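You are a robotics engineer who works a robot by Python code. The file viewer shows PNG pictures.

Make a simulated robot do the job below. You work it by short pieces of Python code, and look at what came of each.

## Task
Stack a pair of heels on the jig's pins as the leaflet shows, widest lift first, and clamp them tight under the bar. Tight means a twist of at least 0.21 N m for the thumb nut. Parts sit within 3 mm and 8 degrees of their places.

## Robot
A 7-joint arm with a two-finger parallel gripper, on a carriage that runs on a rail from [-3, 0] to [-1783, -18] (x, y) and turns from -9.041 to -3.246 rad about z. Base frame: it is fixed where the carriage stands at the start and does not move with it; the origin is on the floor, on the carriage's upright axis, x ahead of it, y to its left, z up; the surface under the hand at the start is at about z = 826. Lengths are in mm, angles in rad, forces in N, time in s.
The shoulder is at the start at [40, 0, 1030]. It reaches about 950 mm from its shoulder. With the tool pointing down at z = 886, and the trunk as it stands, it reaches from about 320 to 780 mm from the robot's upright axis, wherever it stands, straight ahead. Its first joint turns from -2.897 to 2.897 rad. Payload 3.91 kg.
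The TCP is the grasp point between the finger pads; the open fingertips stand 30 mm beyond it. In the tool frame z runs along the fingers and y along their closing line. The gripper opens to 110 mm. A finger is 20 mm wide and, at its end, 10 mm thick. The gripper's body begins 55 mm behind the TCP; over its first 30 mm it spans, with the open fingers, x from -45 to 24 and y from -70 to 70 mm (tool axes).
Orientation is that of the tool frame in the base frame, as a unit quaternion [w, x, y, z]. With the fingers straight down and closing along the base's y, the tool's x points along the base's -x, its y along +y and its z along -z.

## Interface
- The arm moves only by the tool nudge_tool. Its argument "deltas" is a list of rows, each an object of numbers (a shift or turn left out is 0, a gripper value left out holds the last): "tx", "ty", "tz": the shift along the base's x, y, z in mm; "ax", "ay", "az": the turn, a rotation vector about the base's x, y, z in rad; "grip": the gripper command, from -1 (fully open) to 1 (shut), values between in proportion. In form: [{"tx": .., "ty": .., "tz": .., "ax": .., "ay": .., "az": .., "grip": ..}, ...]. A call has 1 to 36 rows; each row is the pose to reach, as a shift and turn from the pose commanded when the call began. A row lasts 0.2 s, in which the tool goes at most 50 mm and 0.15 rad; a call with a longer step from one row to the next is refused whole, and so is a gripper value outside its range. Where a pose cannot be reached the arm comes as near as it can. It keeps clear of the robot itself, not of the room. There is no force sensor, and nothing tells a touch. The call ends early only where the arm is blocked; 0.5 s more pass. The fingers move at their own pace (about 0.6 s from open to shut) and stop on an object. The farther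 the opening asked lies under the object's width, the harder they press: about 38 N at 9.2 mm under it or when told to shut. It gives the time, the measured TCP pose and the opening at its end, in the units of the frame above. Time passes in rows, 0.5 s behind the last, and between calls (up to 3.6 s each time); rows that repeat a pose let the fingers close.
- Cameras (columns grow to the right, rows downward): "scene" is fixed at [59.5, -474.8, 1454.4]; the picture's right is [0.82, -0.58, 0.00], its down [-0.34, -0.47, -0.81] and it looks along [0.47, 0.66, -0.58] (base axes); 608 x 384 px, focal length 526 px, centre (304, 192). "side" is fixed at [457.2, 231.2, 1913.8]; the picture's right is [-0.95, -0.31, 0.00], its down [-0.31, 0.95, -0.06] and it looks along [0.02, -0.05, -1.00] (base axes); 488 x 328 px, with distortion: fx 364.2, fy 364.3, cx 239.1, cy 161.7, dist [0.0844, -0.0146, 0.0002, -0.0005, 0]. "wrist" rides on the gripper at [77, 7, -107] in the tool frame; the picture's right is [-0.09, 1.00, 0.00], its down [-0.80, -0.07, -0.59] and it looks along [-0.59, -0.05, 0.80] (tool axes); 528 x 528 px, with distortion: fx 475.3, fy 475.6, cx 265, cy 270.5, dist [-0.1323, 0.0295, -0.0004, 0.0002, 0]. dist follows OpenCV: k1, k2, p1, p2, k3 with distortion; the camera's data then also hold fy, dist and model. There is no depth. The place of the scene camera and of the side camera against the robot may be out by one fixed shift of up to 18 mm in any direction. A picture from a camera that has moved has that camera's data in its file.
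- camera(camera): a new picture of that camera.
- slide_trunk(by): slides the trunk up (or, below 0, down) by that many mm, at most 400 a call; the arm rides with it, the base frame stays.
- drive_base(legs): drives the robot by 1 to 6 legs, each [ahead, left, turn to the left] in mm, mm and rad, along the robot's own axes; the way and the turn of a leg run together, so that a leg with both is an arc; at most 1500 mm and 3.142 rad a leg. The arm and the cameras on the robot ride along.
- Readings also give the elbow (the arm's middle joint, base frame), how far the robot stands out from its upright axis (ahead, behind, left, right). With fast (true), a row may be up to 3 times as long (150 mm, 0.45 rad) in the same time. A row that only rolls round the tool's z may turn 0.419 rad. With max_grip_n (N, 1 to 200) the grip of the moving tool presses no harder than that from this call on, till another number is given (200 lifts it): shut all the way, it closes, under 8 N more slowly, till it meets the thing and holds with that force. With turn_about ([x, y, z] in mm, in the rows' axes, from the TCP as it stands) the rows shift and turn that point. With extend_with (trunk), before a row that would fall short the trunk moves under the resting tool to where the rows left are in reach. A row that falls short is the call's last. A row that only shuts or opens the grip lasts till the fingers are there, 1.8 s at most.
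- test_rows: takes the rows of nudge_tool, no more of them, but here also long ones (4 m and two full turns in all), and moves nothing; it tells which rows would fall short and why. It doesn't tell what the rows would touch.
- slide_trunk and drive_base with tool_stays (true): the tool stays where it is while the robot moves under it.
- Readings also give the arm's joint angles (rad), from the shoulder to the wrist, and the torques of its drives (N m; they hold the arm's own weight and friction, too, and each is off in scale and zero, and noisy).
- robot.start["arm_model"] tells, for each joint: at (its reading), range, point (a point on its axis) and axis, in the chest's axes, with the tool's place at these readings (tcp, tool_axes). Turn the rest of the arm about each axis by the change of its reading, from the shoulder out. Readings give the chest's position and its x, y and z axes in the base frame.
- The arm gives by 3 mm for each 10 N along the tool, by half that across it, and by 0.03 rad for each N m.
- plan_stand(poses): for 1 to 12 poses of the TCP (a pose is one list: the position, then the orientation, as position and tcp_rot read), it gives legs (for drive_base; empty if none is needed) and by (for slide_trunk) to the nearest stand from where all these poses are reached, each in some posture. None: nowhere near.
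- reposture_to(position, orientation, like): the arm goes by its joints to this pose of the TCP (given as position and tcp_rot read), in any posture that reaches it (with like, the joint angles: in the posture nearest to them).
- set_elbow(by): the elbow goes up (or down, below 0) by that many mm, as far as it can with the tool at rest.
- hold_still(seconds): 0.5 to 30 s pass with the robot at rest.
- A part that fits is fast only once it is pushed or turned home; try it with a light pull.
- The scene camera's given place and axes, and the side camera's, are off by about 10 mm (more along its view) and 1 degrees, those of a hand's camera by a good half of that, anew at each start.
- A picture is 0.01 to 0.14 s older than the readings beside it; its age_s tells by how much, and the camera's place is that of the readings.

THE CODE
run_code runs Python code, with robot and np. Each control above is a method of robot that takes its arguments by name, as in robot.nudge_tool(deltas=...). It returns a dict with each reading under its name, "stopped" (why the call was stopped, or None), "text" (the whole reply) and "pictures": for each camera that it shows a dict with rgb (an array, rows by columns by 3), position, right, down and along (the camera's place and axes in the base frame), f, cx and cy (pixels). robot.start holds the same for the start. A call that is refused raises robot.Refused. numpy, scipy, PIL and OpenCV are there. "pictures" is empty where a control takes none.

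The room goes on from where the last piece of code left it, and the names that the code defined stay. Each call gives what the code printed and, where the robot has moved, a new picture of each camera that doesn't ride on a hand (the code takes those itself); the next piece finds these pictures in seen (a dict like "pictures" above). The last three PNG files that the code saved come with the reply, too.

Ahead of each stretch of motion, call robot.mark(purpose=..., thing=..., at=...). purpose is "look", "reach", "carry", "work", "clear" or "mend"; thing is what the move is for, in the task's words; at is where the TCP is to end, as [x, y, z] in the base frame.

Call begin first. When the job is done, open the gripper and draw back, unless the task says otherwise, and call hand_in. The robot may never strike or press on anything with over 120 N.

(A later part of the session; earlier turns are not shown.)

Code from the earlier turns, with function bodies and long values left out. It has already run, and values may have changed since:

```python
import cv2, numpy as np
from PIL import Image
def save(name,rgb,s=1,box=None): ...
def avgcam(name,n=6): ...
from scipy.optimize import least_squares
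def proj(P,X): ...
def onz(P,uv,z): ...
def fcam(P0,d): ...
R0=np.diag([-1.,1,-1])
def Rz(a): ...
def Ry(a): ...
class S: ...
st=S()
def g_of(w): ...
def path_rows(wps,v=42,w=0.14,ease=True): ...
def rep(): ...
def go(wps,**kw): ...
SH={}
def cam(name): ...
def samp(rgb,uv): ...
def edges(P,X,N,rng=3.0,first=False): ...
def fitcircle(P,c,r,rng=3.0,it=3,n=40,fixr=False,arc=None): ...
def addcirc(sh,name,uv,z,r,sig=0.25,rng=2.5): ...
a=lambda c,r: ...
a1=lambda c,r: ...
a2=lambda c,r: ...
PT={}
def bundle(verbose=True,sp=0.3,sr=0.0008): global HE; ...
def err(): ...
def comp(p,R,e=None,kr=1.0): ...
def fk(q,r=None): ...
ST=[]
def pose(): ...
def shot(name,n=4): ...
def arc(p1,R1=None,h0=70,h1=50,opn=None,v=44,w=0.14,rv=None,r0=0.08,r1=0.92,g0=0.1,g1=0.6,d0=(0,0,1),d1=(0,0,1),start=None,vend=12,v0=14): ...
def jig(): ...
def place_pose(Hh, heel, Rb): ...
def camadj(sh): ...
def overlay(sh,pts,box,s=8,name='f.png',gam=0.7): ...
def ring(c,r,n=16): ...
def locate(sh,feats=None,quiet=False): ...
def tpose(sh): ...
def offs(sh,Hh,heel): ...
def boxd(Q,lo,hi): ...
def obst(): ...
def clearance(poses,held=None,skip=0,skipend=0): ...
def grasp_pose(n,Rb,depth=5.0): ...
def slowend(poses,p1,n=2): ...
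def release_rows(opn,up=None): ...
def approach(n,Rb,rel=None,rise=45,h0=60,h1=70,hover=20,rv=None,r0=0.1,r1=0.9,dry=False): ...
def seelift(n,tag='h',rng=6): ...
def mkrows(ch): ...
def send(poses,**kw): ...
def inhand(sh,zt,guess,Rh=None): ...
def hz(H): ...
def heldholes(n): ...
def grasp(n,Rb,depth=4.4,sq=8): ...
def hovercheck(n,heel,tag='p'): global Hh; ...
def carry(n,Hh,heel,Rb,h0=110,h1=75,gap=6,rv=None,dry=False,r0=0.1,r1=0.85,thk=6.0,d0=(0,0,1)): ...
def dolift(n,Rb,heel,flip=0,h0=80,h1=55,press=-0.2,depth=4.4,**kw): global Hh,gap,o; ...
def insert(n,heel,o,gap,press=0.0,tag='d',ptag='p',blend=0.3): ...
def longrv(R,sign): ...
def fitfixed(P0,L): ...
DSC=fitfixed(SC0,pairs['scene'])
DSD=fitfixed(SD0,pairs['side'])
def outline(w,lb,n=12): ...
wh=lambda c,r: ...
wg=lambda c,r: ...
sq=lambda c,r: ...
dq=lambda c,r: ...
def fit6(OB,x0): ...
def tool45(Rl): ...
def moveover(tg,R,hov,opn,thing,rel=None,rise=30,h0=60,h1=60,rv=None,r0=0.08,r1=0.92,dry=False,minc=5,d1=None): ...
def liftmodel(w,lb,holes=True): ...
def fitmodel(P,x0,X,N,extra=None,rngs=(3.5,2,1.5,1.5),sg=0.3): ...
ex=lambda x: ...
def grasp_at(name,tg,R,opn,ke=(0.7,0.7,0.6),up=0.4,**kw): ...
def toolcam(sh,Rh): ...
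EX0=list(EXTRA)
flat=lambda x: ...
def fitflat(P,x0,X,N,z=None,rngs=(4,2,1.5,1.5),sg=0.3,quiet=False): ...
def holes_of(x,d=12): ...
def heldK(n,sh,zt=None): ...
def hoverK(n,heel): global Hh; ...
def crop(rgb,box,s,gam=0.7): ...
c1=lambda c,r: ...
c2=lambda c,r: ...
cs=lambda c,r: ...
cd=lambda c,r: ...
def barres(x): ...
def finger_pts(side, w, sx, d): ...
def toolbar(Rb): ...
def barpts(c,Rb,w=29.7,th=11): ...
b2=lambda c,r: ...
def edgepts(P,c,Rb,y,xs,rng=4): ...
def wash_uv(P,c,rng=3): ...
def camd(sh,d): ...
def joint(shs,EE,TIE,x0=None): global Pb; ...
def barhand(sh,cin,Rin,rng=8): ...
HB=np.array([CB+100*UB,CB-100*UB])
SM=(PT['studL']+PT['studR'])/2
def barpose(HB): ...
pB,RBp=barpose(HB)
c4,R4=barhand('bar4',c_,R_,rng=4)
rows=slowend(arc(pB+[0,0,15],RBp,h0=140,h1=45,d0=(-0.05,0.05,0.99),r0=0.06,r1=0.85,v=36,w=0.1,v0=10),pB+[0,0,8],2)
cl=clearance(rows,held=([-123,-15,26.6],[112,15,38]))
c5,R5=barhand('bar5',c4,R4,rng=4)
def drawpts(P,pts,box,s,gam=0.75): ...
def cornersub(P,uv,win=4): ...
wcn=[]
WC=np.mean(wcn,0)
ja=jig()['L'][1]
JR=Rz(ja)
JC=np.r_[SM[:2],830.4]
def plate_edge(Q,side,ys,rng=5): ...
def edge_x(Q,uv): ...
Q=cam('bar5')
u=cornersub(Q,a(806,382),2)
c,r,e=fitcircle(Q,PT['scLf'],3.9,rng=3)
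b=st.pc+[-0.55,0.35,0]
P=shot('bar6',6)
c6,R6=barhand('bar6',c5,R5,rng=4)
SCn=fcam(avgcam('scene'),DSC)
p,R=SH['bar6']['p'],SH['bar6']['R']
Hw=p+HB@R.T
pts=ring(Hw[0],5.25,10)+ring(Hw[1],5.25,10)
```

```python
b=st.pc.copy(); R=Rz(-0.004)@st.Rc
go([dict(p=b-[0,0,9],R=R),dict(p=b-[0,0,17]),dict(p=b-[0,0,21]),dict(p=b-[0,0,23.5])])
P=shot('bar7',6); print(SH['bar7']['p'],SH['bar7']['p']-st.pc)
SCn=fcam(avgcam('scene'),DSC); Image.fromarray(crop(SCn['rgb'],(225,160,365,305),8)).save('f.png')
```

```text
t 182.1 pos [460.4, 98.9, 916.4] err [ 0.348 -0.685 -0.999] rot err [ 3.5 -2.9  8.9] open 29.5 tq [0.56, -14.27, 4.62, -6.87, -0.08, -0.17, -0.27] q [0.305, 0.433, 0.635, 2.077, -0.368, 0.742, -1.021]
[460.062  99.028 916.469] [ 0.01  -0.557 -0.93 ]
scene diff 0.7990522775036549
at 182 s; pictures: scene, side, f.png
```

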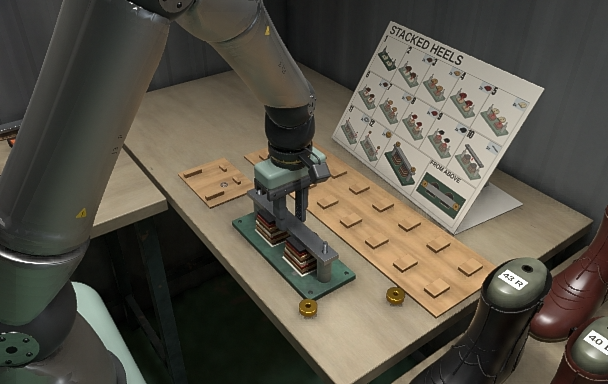

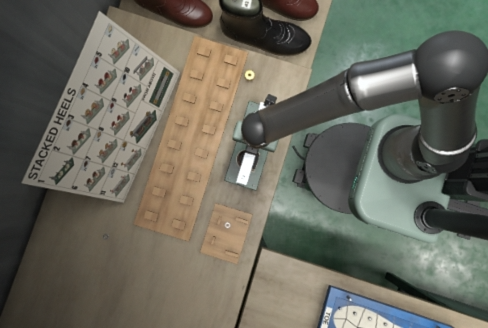

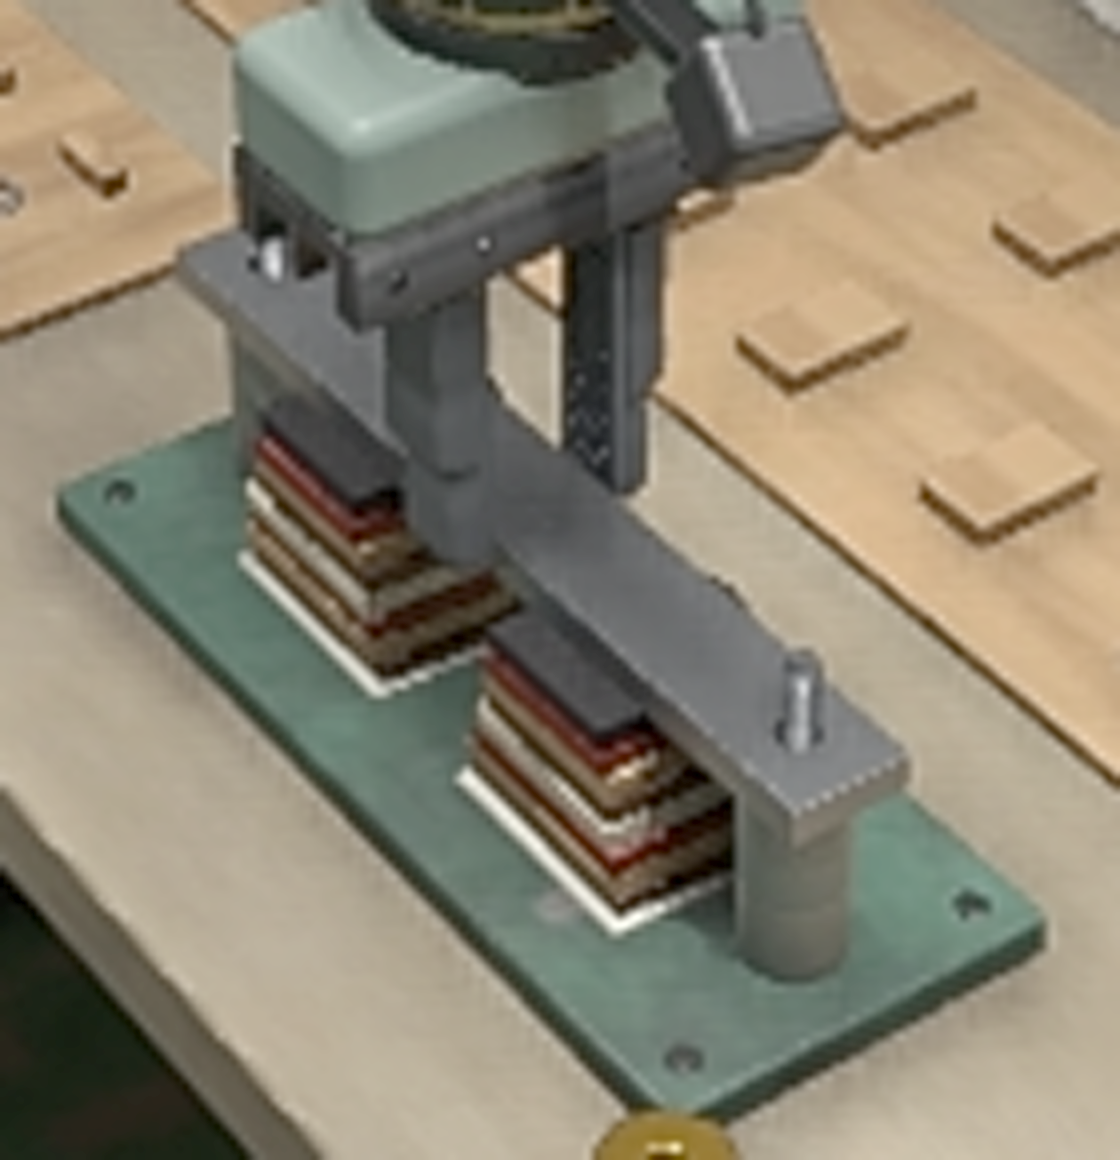

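```python
W1=np.array([460.3,350.1,825.4]); RW=Rz(0.1)@R0
tgw=np.array([W1[0],W1[1],854.5])
moveover(tgw,RW,16,25,'washer',rel=(42,),rise=35,h0=55,h1=110)
P=shot('w1h',8); print(SH['w1h']['p']-st.pc)
c,r,e=fitcircle(P,W1,7.95,rng=5); c2_,r2,e2=fitcircle(P,c,4.3,rng=2); print(c,r,e,c2_,r2,e2)
overlay('w1h',ring(c,r)+ring(c2_,r2),(160,100,370,300),s=6)
```

```text
clear [29.6, 31.8, 40.4, 59.6, 60.4, 45.9, 41.8, 36.4, 34.9, 36.6, 48.4, 63.9, 78.6, 79.8, 74.4, 72.8]
every row is in reach
t 186.0 pos [460.3, 350.4, 871.1] err [0.  0.3 0.6] rot err [4.  0.2 2. ] open 25.7 tq [-0.56, -21.41, 3.96, -6.69, -0.02, -0.15, -0.36] q [-0.459, 0.695, 0.323, 1.688, -0.279, 0.805, 0.803]
[-0.821 -0.157  0.111]
[459.367 350.747 825.4  ] 7.783615833078279 0.03131786208150178 [459.372 350.743 825.4  ] 4.5675938206619175 0.043455054049278075
at 186 s; pictures: scene, side, f.png
```

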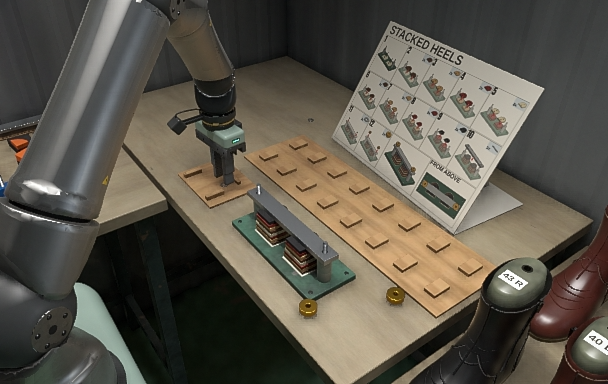

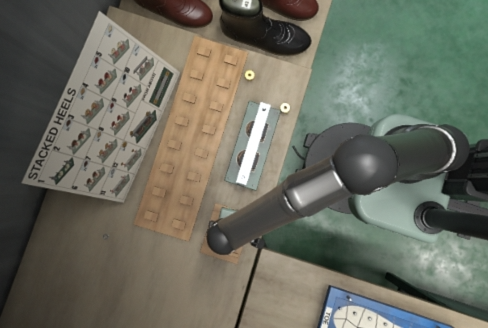

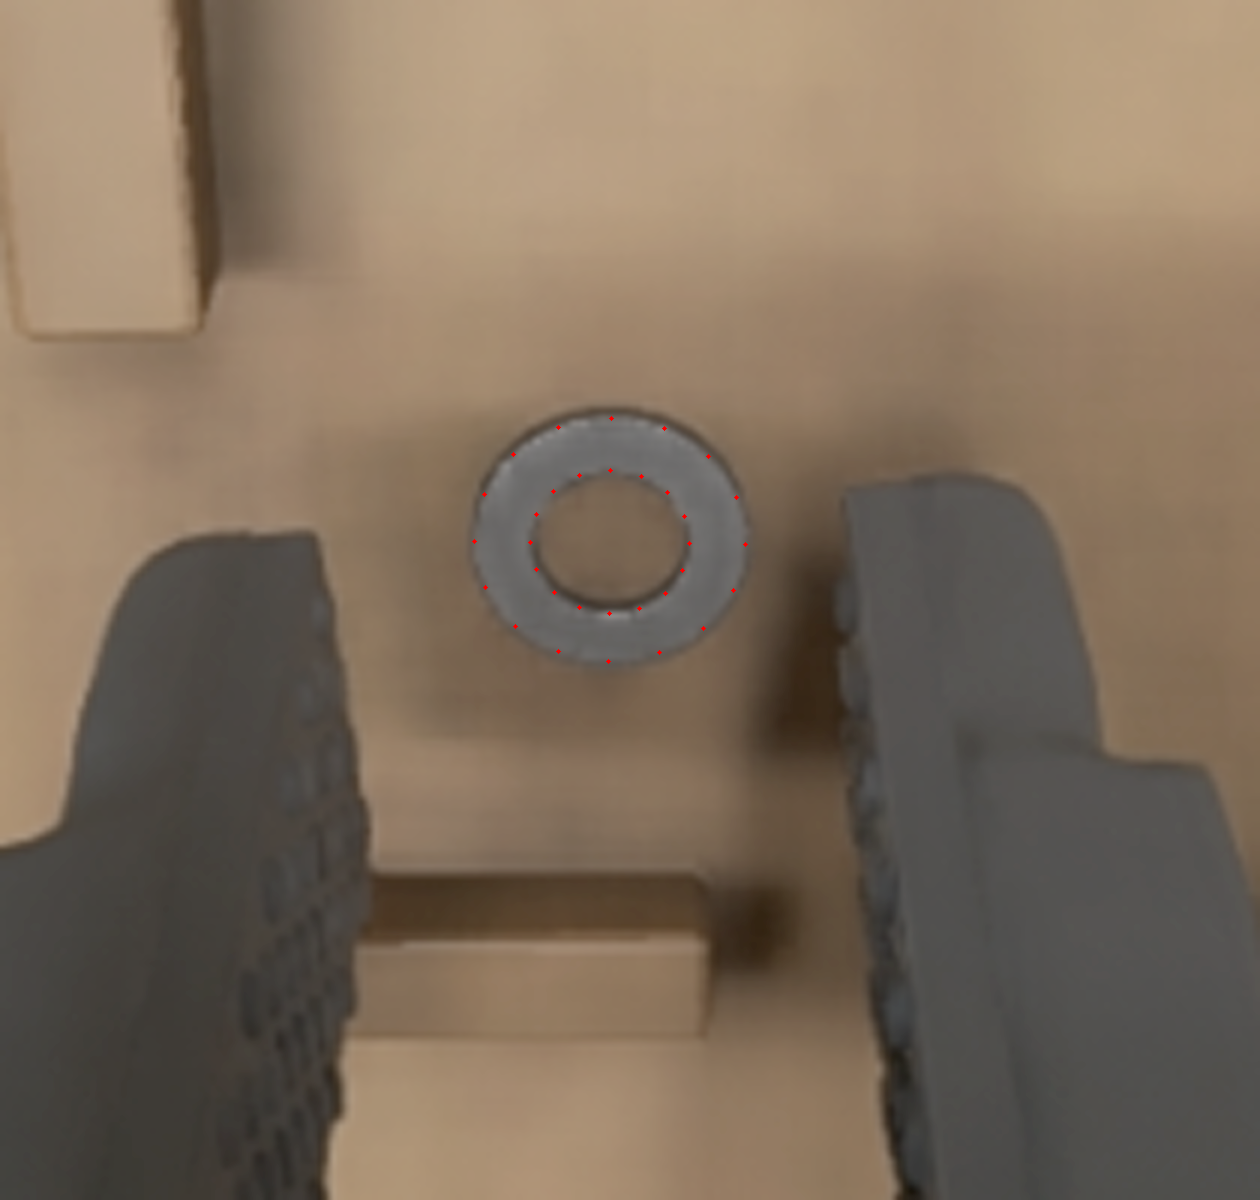

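```python
e=SH['w1h']['p']-st.pc; t_=np.array([c[0]-0.6*e[0],c[1]-0.6*e[1],852.8])
go([dict(p=t_+[0,0,8]),dict(p=t_+[0,0,3]),dict(p=t_)])
P=shot('w1d',8); print(SH['w1d']['p'],ST[-1]['e'])
cw,r,e=fitcircle(P,c,7.8,rng=5); print(cw,r,e)
Image.fromarray(crop(P['rgb'],(160,130,370,300),6)).save('f.png')
```

```text
t 186.9 pos [459.3, 352.1, 856.2] err [-0.56   1.259  3.4  ] rot err [ 4.1 -1.8  2. ] open 25.7 tq [0.41, -15.79, 2.04, -5.15, -0.37, -0.49, -0.28] q [-0.469, 0.721, 0.312, 1.689, -0.288, 0.777, 0.812]
[459.233 351.095 855.932] [[-1.089 -0.438  3.235]
 [-0.56   1.259  3.4  ]
 [ 0.029 -0.771  3.513]]
[459.528 350.789 825.4  ] 7.7897628873088385 0.03900635920008341
at 187 s; pictures: scene, side, f.png
```

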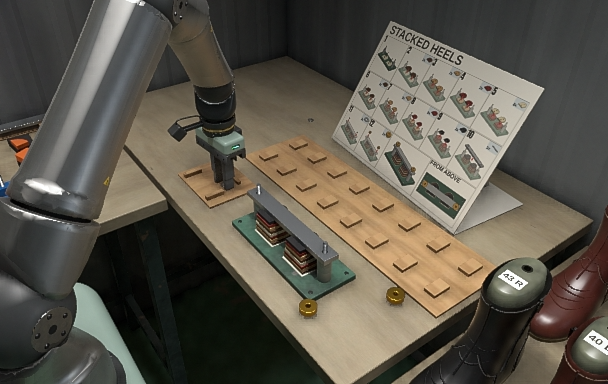

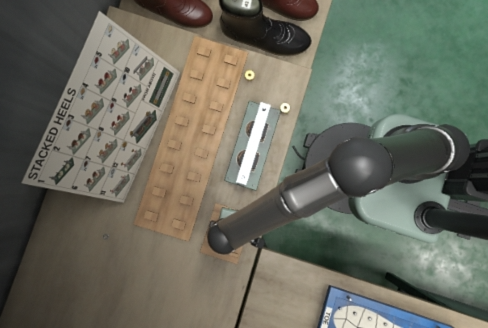

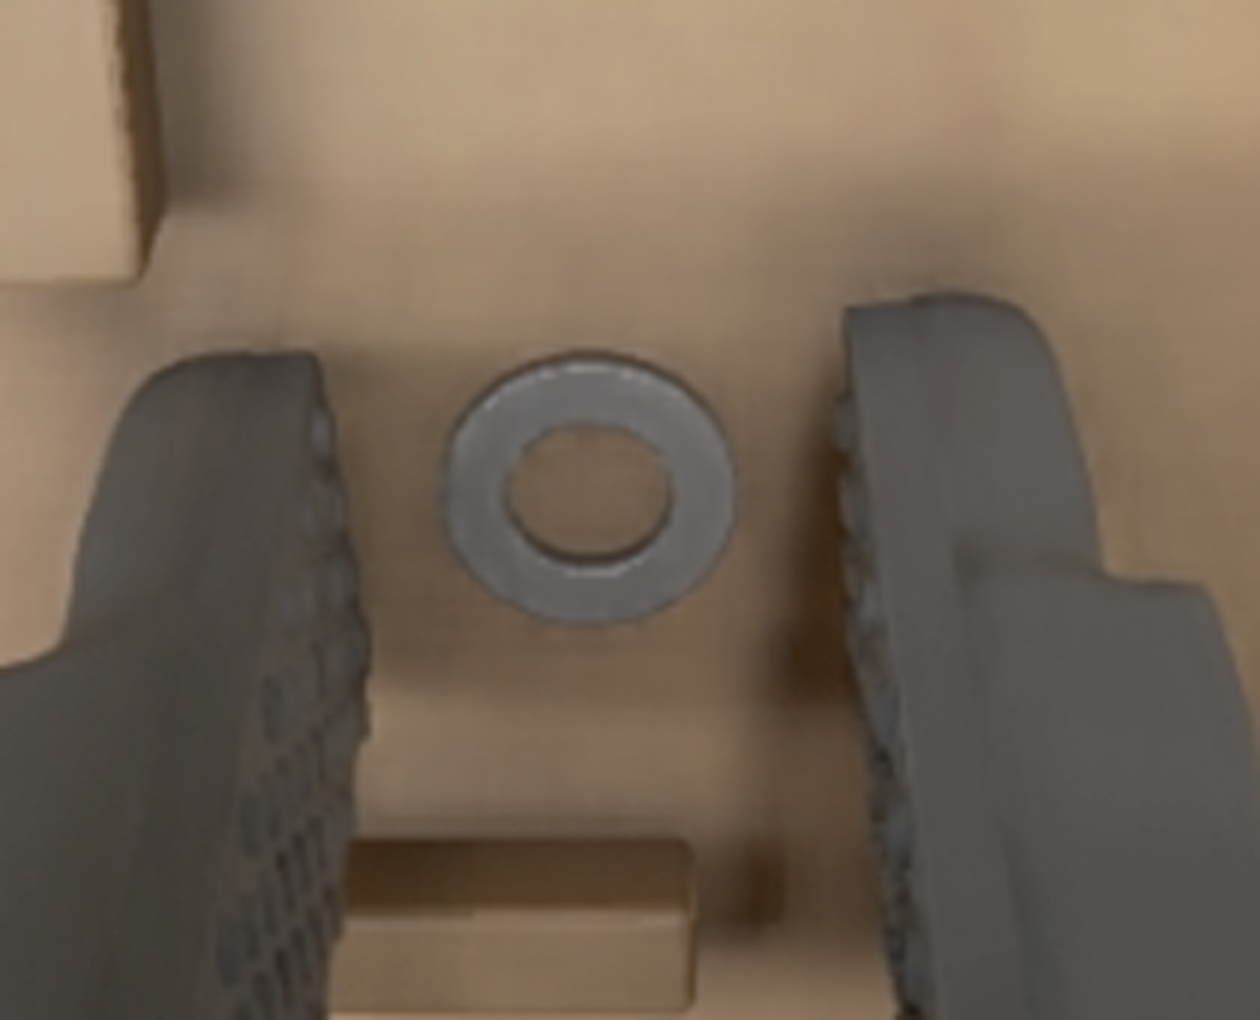

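```python
go([dict(p=st.pc+[0,0,1.8]),dict(open=10.5)])
P=shot('w1g',6); A_=crop(P['rgb'],(190,140,340,290),5); print(SH['w1g']['p'])
robot.mark(purpose='carry',thing='washer',at=[461.5,4.9,921])
go([dict(p=st.pc+[0,0,5]),dict(p=st.pc+[0,0,16])])
P=shot('w1u',6); Image.fromarray(np.hstack([A_,crop(P['rgb'],(190,140,340,290),5)])).save('f.png')
```

```text
t 187.6 pos [460.0, 351.6, 856.3] err [0.14  0.759 1.7  ] rot err [-0. -0.  2.] open 14.3 tq [-0.53, -18.55, 3.61, -5.82, -0.09, -0.3, -0.35] q [-0.471, 0.719, 0.311, 1.688, -0.29, 0.778, 0.813]
[459.805 351.04  855.975]
t 188.4 pos [460.7, 350.8, 870.0] err [ 0.84  -0.041 -0.6  ] rot err [2.  0.1 2. ] open 14.3 tq [0.13, -21.33, 4.31, -7.15, -0.04, 0.06, -0.34] q [-0.464, 0.696, 0.318, 1.684, -0.279, 0.805, 0.805]
at 188 s; pictures: scene, side, f.png
```

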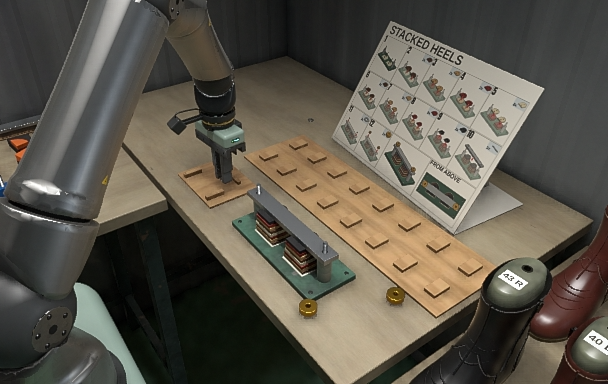

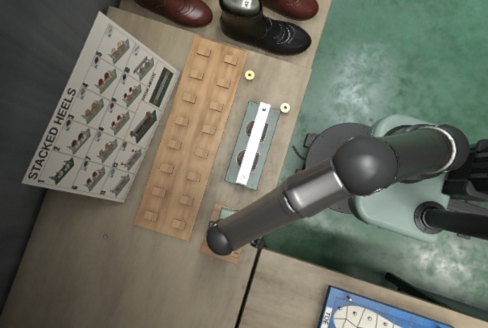

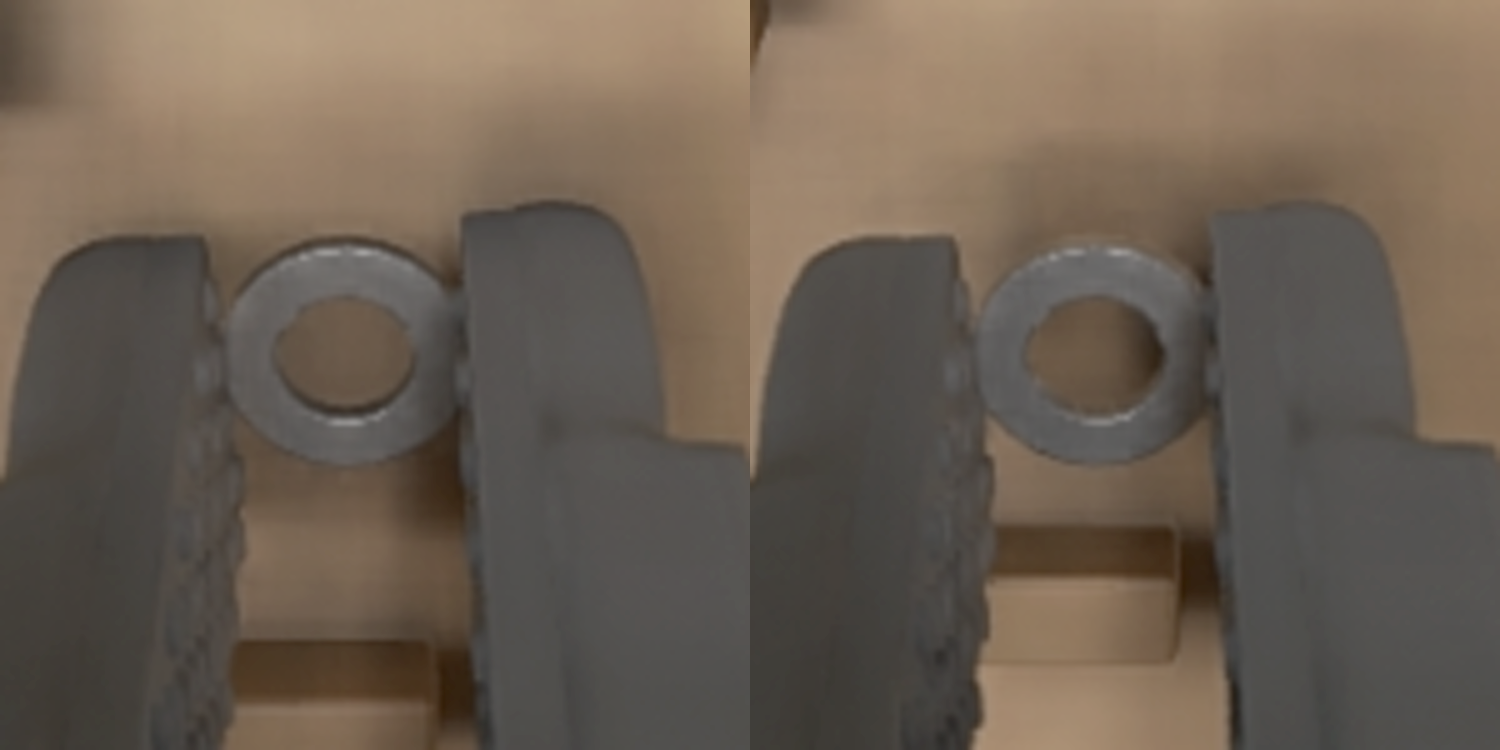

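```python
def washhand(sh,Rh,guess,rng=4):
    Pt=toolcam(sh,Rh); g=Rh@np.array(guess,float); c,r,e=fitcircle(Pt,g,7.8,rng=rng); c2_,r2,e2=fitcircle(Pt,c,4.55,rng=1.5); print('  wash',Rh.T@c,round(r,2),round(e,3),Rh.T@c2_,round(r2,2),round(e2,3)); return Rh.T@(c+c2_)/2
WH=washhand('w1u',R0,[0,0,30.0]); washhand('w1g',R0,WH)
EXTRA=EX0+[(460.6+dx,y,885,5) for y in range(-10,222,10) for dx in (-10,10)]
tgt=PT['studR']+[0,0,1.6+22]-RW@WH
rows=slowend(arc(tgt+[0,0,7],RW,h0=140,h1=35),tgt,2); cl=clearance(rows,held=([-8,-8,30],[8,8,32])); print(cl); assert min(cl)>8
send(rows); rep(); P=shot('w1p',8); WH=washhand('w1p',R0,WH); save('a.png',P['rgb'],5,(150,70,390,310))
```

```text
wash [ 0.22  -0.074 30.   ] 8.05 0.035 [ 0.412 -0.157 30.   ] 4.47 0.058
  wash [ 0.344 -0.005 30.   ] 7.87 0.042 [ 0.397 -0.123 30.   ] 4.52 0.04
[69.5, 79.2, 61.2, 41.0, 34.7, 38.2, 51.2, 68.9, 52.6, 38.9, 27.7, 24.2, 20.7]
t 191.2 pos [463.0, 4.7, 963.9] err [ 1.153 -0.347  0.024] rot err [2.  0.1 2. ] open 14.3 tq [-0.18, -14.4, 2.26, -6.93, -0.13, -0.12, -0.31] q [0.185, 0.262, 0.218, 2.063, -0.075, 0.824, -0.026]
  wash [ 0.577  0.027 30.   ] 8.2 0.072 [ 0.704  0.028 30.   ] 4.09 0.128
at 191 s; pictures: scene, side, a.png
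```

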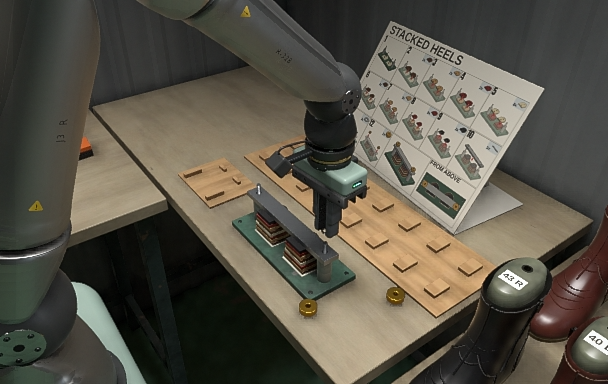

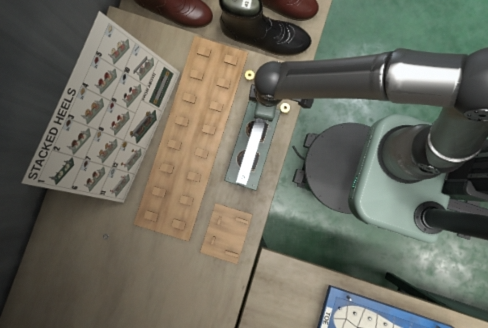

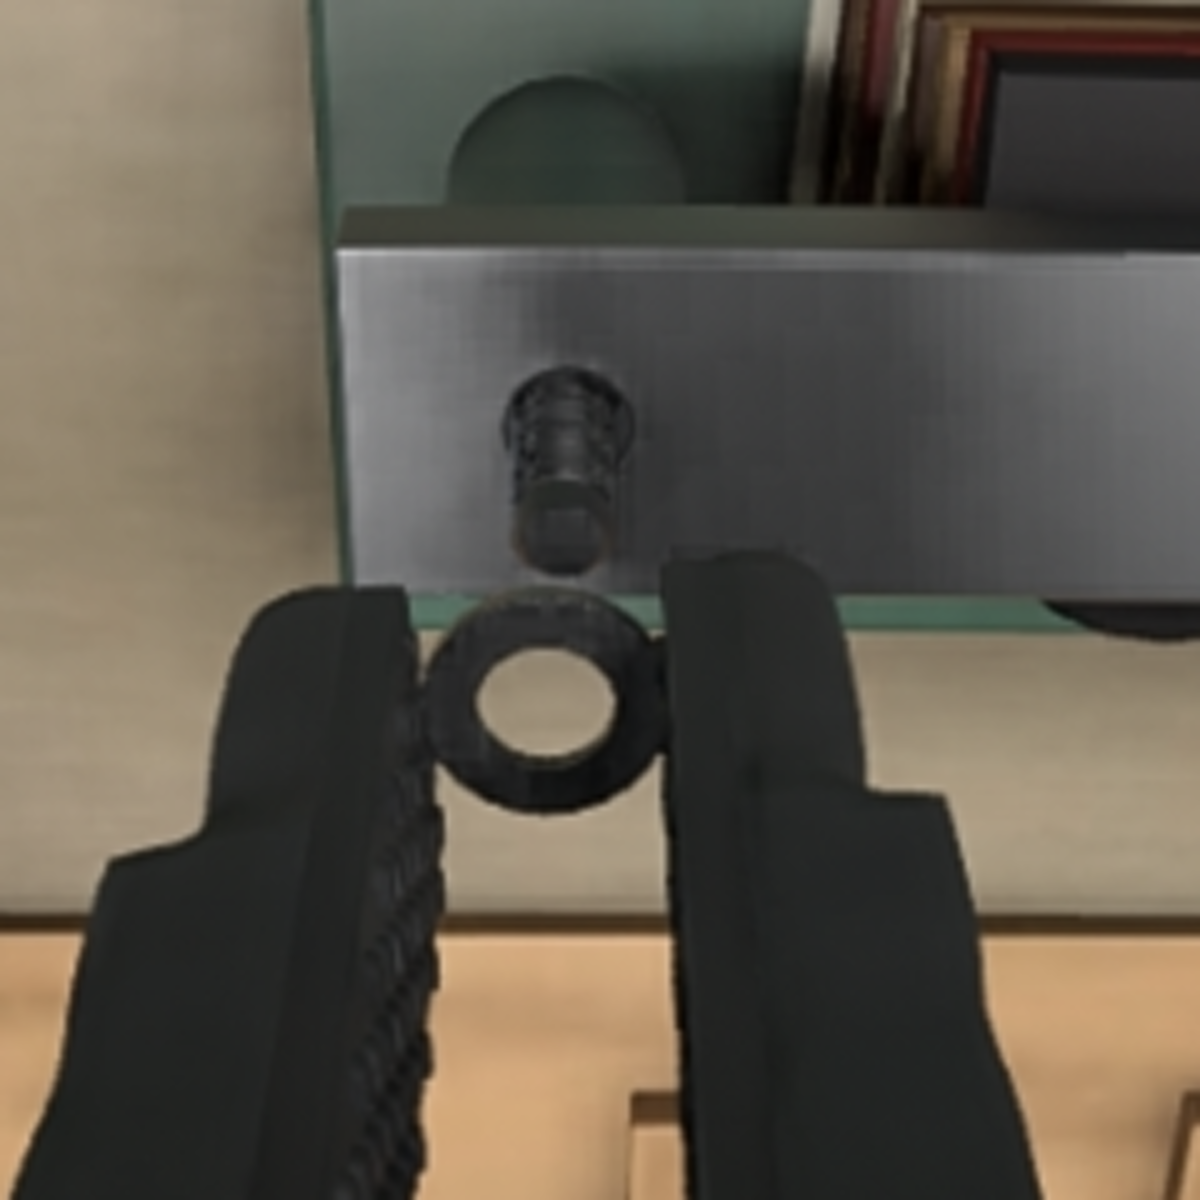

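```python
def studfit(P,n,zs=(900,902,904,906),rng=5,tip=True,start=None):
    c=PT[n].copy() if start is None else np.array(start,float)
    for rg in (rng,2,1.5):
        v=(c-P['position']); v[2]=0; v/=np.linalg.norm(v); l=np.cross([0,0,1.],v); rows=[]
        X=[];N=[];Rr=[]
        if tip:
            for a_ in np.radians(np.arange(-50,51,10)): nn=np.cos(a_)*v+np.sin(a_)*l; X.append(c+3.0*nn); N.append(nn)
        for z in zs:
            for sg in (-1,1): X.append(np.r_[c[:2],z]+4.0*sg*l); N.append(sg*l)
        X=np.array(X);N=np.array(N); uv,w=edges(P,X,N,rg); Q=np.array([onz(P,u,x[2]) for u,x in zip(uv,X)]); d=((Q-X)*N).sum(1); w=np.sqrt(np.minimum(w/np.median(w),1))
        s=least_squares(lambda y:w*(d-N[:,:2]@y),[0,0],loss='cauchy',f_scale=0.15); c[:2]+=s.x
    print('  stud',c-PT[n],'res',np.round(s.fun,2)); return c
ZBAR=889.9
def barcorner(P,end):
    # near long edge (x) and end edge (y) of the bar's top, in the jig's axes
    C=np.r_[SM[:2],ZBAR]
    X=np.array([C+JR@[-15,end*y,0] for y in np.arange(92,113,2.)]); uv,w=edges(P,X,np.tile(-JR[:,0],(len(X),1)),5); x=np.median(((onz(P,uv,ZBAR)-C)@JR)[:,0])
    X=np.array([C+JR@[xx,end*117,0] for xx in np.arange(-13,0,1.5)]); uv,w=edges(P,X,np.tile(end*JR[:,1],(len(X),1)),5); y=np.median(((onz(P,uv,ZBAR)-C)@JR)[:,1])
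    return np.array([x,y])
WH=np.array([0.3,-0.05,30.0])
P=cam('w1p'); cS=studfit(P,'studR'); bc0=barcorner(P,-1); print(bc0)
sc=fitcircle(P,np.r_[PT['studR'][:2],830.4],12,rng=4,arc=(np.radians(120),np.radians(240)),fixr=True); print(sc[0]-np.r_[PT['studR'][:2],830.4])
s_=SH['w1p']; print('washer-stud',s_['p']+s_['R']@WH-cS)
overlay('w1p',ring(cS,3)+ring(np.r_[cS[:2],905],4),(230,130,300,200),s=14,gam=0.5)
```

```text
stud [-0.155  0.207  0.   ] res [ 0.32  0.16  0.14  0.03 -0.04 -0.06 -0.07  0.01  0.   -0.03 -0.05 -0.08 -0.15 -0.16 -0.   -0.02 -0.   -0.15 -0.  ]
[ -14.784 -117.13 ]
[0.186 0.118 0.   ]
washer-stud [ 0.235 -1.207 24.179]
at 191 s; pictures: f.png
```

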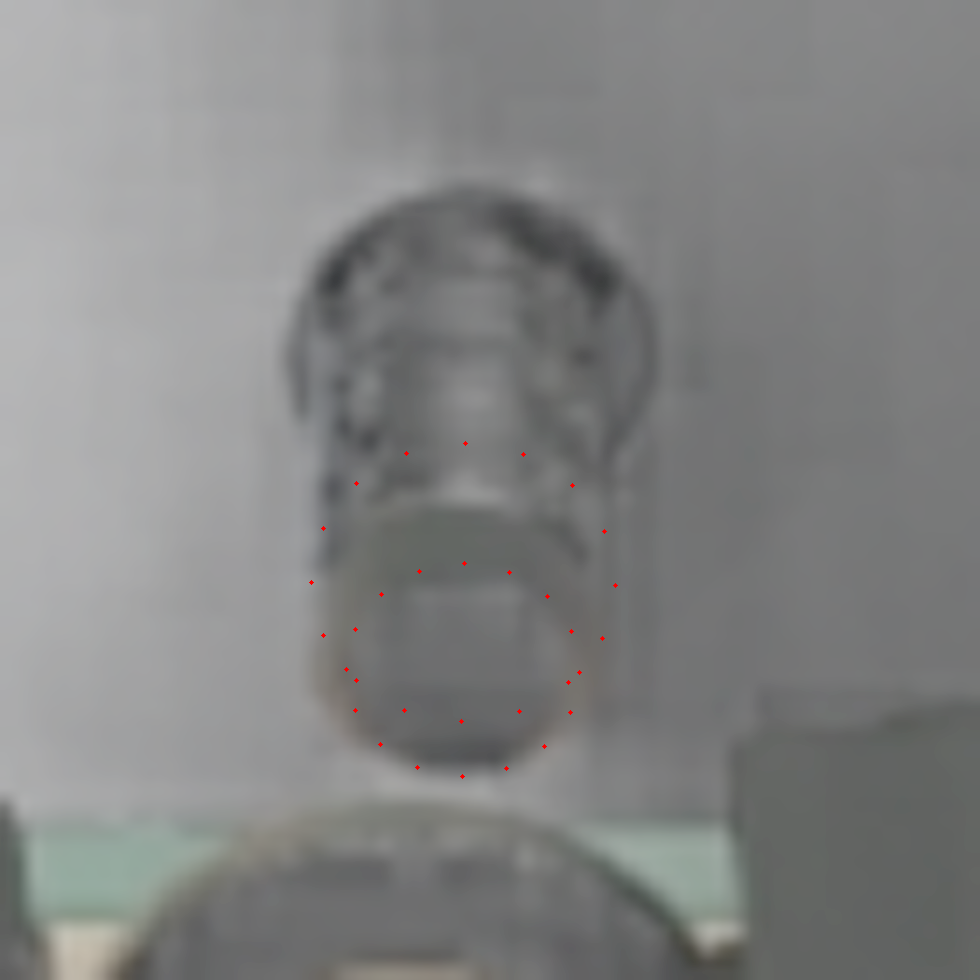

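```python
BC={'R':bc0-np.array([0.1,0.15])}
def washoff(sh,side,WH):
    P=cam(sh); bc=barcorner(P,-1 if side=='R' else 1); d=bc-BC[side]; s_=SH[sh]
    o=s_['p']+s_['R']@WH-(PT['stud'+side]+np.r_[d,0]); print('  corner shift',d,'part-stud',o,'err',s_['p']-np.r_[d,0]-st.pc); return o
b=st.pc+[0,0.9,0]
go([dict(p=b-[0,0,11]),dict(p=b-[0,0,17]),dict(p=b-[0,0,20])])
P=shot('w1q',8); o=washoff('w1q','R',WH); washhand('w1q',R0,WH); Image.fromarray(crop(P['rgb'],(200,140,330,260),9,0.55)).save('f.png')
```

```text
t 192.3 pos [462.7, 7.1, 943.7] err [ 0.853  1.153 -0.176] rot err [2.  0.1 2. ] open 14.3 tq [0.28, -14.73, 2.19, -7.2, -0.07, 0.0, -0.35] q [0.173, 0.3, 0.213, 2.086, -0.089, 0.766, -0.009]
  corner shift [0.193 0.173] part-stud [-0.142  1.504  2.535] err [-0.12   0.471 -1.065]
  wash [ 0.591 -0.006 30.   ] 8.21 0.075 [ 0.806 -0.021 30.   ] 4.14 0.06
at 192 s; pictures: scene, side, f.png
```

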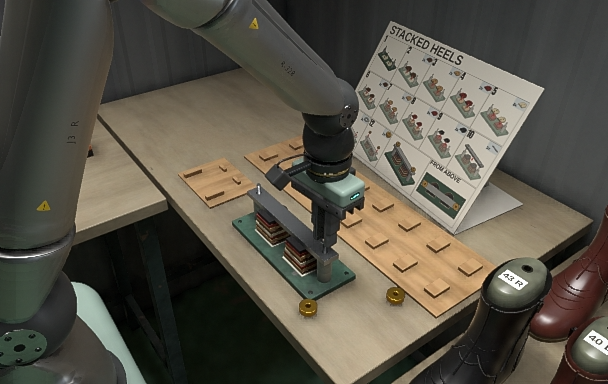

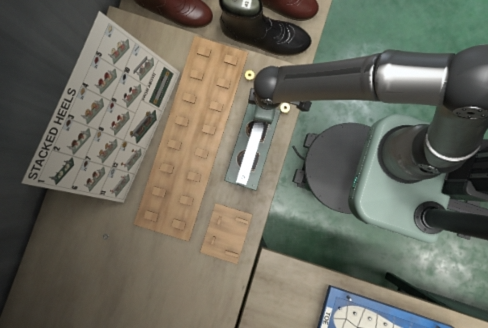

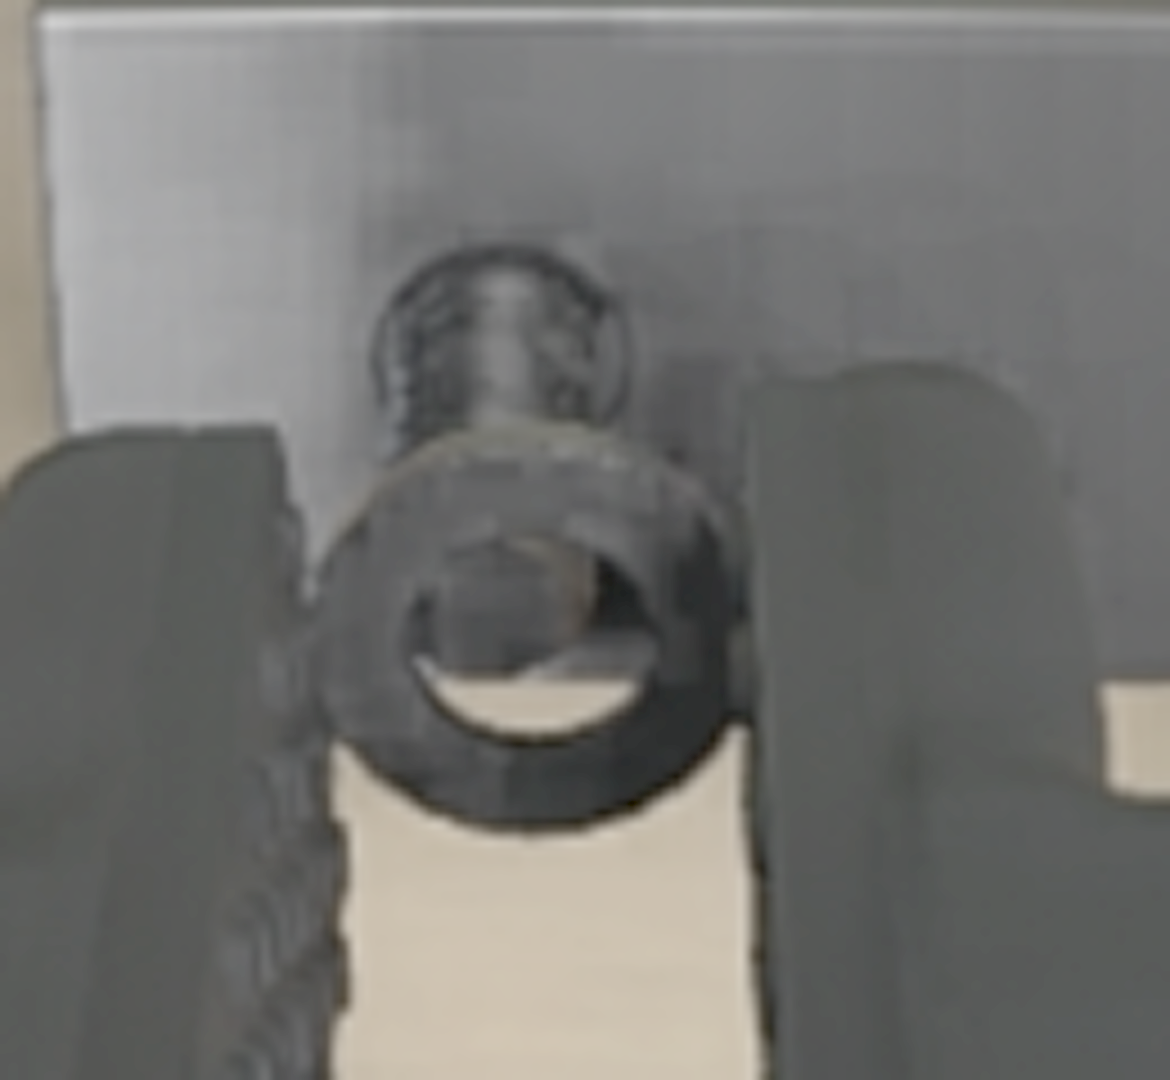

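```python
go([dict(p=st.pc+[0.1,-1.3,0])])
P=shot('w1r',8); o=washoff('w1r','R',WH); Image.fromarray(crop(P['rgb'],(200,140,330,260),6,0.55)).save('f.png')
```

```text
t 192.8 pos [462.3, 4.7, 943.4] err [ 0.353  0.053 -0.476] rot err [2.  0.1 2. ] open 14.3 tq [0.34, -14.11, 2.34, -6.7, -0.02, -0.02, -0.32] q [0.176, 0.3, 0.213, 2.084, -0.087, 0.766, -0.012]
  corner shift [ 0.018 -0.17 ] part-stud [ 0.258 -0.313  3.136] err [ 0.173 -0.052 -0.464]
at 193 s; pictures: scene, side, f.png
```

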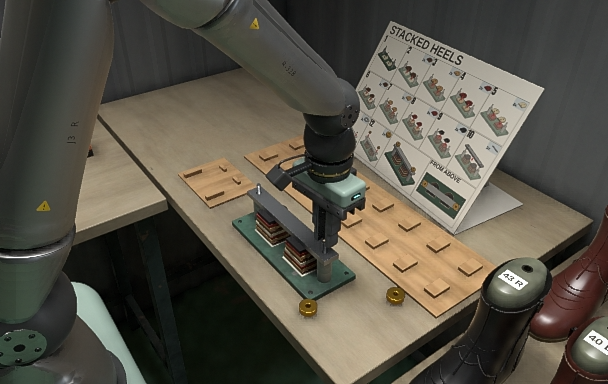

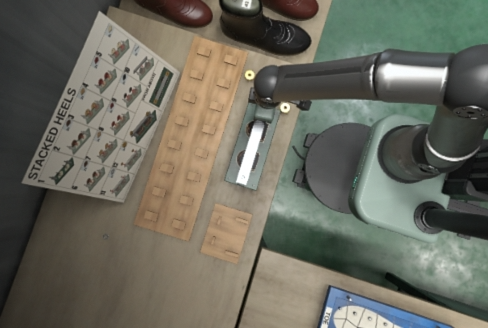

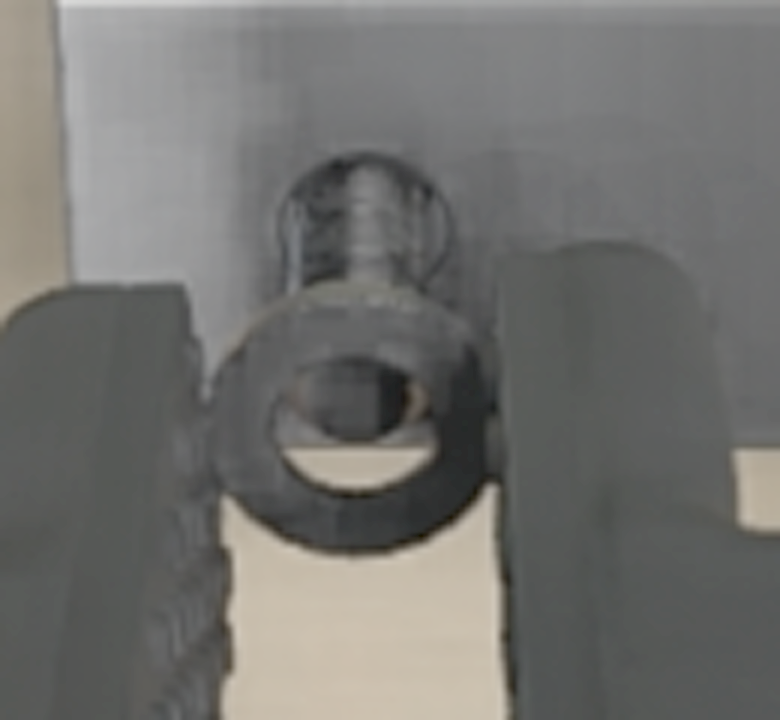

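```python
b=st.pc+[-0.4,0.1,0]
go([dict(p=b-[0,0,2]),dict(p=b-[0,0,4.5]),dict(p=b-[0,0,8])])
P=shot('w1s',6); o=washoff('w1s','R',WH); Image.fromarray(crop(P['rgb'],(200,140,330,260),6,0.55)).save('f.png')
```

```text
t 193.8 pos [461.7, 5.1, 935.5] err [ 0.153  0.353 -0.376] rot err [2.  0.1 2. ] open 14.3 tq [-0.27, -14.49, 2.21, -6.83, -0.18, -0.08, -0.31] q [0.208, 0.318, 0.251, 2.093, -0.112, 0.745, 0.01]
  corner shift [-0.48   0.254] part-stud [-0.145  0.27  -5.328] err [ 0.199  0.456 -0.928]
at 194 s; pictures: scene, side, f.png
```

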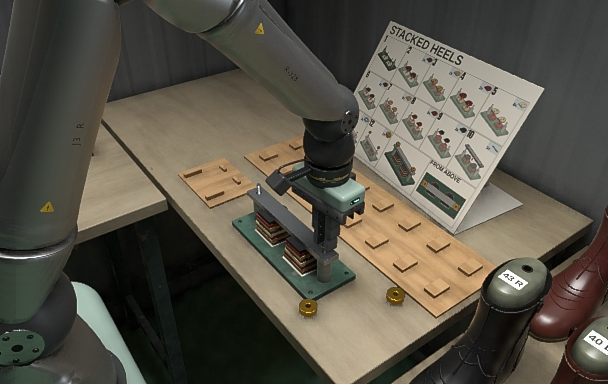

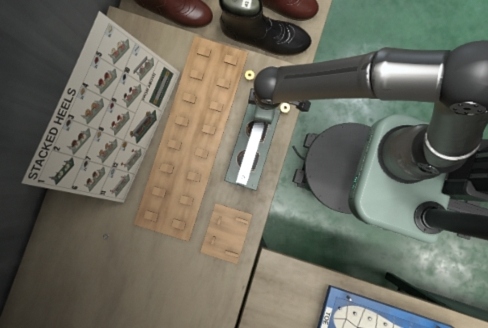

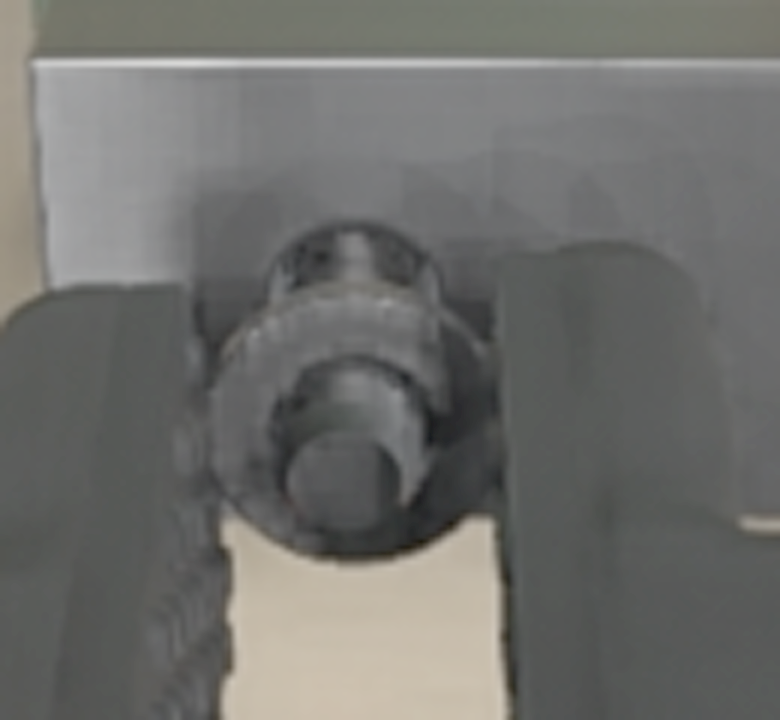

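```python
b=st.pc+[0,-0.1,0]
go([dict(p=b-[0,0,6]),dict(p=b-[0,0,11]),dict(p=b-[0,0,13.2]),dict(open=26)])
P=shot('w1t',6); print(SH['w1t']['p']); Image.fromarray(crop(P['rgb'],(180,140,350,290),6,0.55)).save('f.png')
W2=np.array([786.9,488.9,820.0])
def Rlean(az,th):
    # fingers point along azimuth az, th from the vertical, camera on the upper side
    return Rz(az)@Ry(-th)@Rz(np.pi)@R0
for az in (40,45,50,55):
    for th in (44,46,48):
        R=Rlean(np.radians(az),np.radians(th)); tg=np.r_[W2[:2],818.4]-R@[-10,0,31]
        mid=Rz(-1.2)@R0
        rows=[(np.array([560,250,1000.]),mid,st.g),(tg+[-30,-30,50],R,st.g),(tg+[0,0,15],R,st.g),(tg,R,st.g)]
        w_=tg-R@[0,0,205]
        print(az,th,tg,round(np.linalg.norm(w_-[40,-1,1030.7]),1),robot.test_rows(deltas=mkrows(rows))['text'][:150])
```

```text
t 194.8 pos [462.1, 5.8, 921.3] err [ 0.553  1.153 -1.376] rot err [-0.1  2.   2. ] open 26.4 tq [-0.08, -15.23, 2.69, -6.38, -0.13, -0.17, -0.31] q [0.202, 0.344, 0.244, 2.103, -0.124, 0.709, 0.019]
[460.983   5.211 920.861]
40 44 [775.914 479.682 847.646] 738.7 every row is in reach
40 46 [775.139 479.031 847.128] 732.9 every row is in reach
40 48 [774.378 478.393 846.574] 727.5 every row is in reach
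45 44 [776.759 478.759 847.646] 741.3 every row is in reach
45 46 [776.044 478.044 847.128] 735.7 every row is in reach
45 48 [775.342 477.342 846.574] 730.4 every row is in reach
50 44 [777.682 477.914 847.646] 745.3 every row is in reach
50 46 [777.031 477.139 847.128] 739.9 every row is in reach
50 48 [776.393 476.378 846.574] 734.8 every row is in reach
55 44 [778.674 477.153 847.646] 750.7 would fall short: row 3, 4 (row 3: the arm is stretched; short by 8.0 mm and 0.0 rad; no clear posture reaches the last pose from here; with extend_wi
55 46 [778.094 476.324 847.128] 745.6 every row is in reach
55 48 [777.524 475.51  846.574] 740.7 every row is in reach
at 195 s; pictures: scene, side, f.png
```

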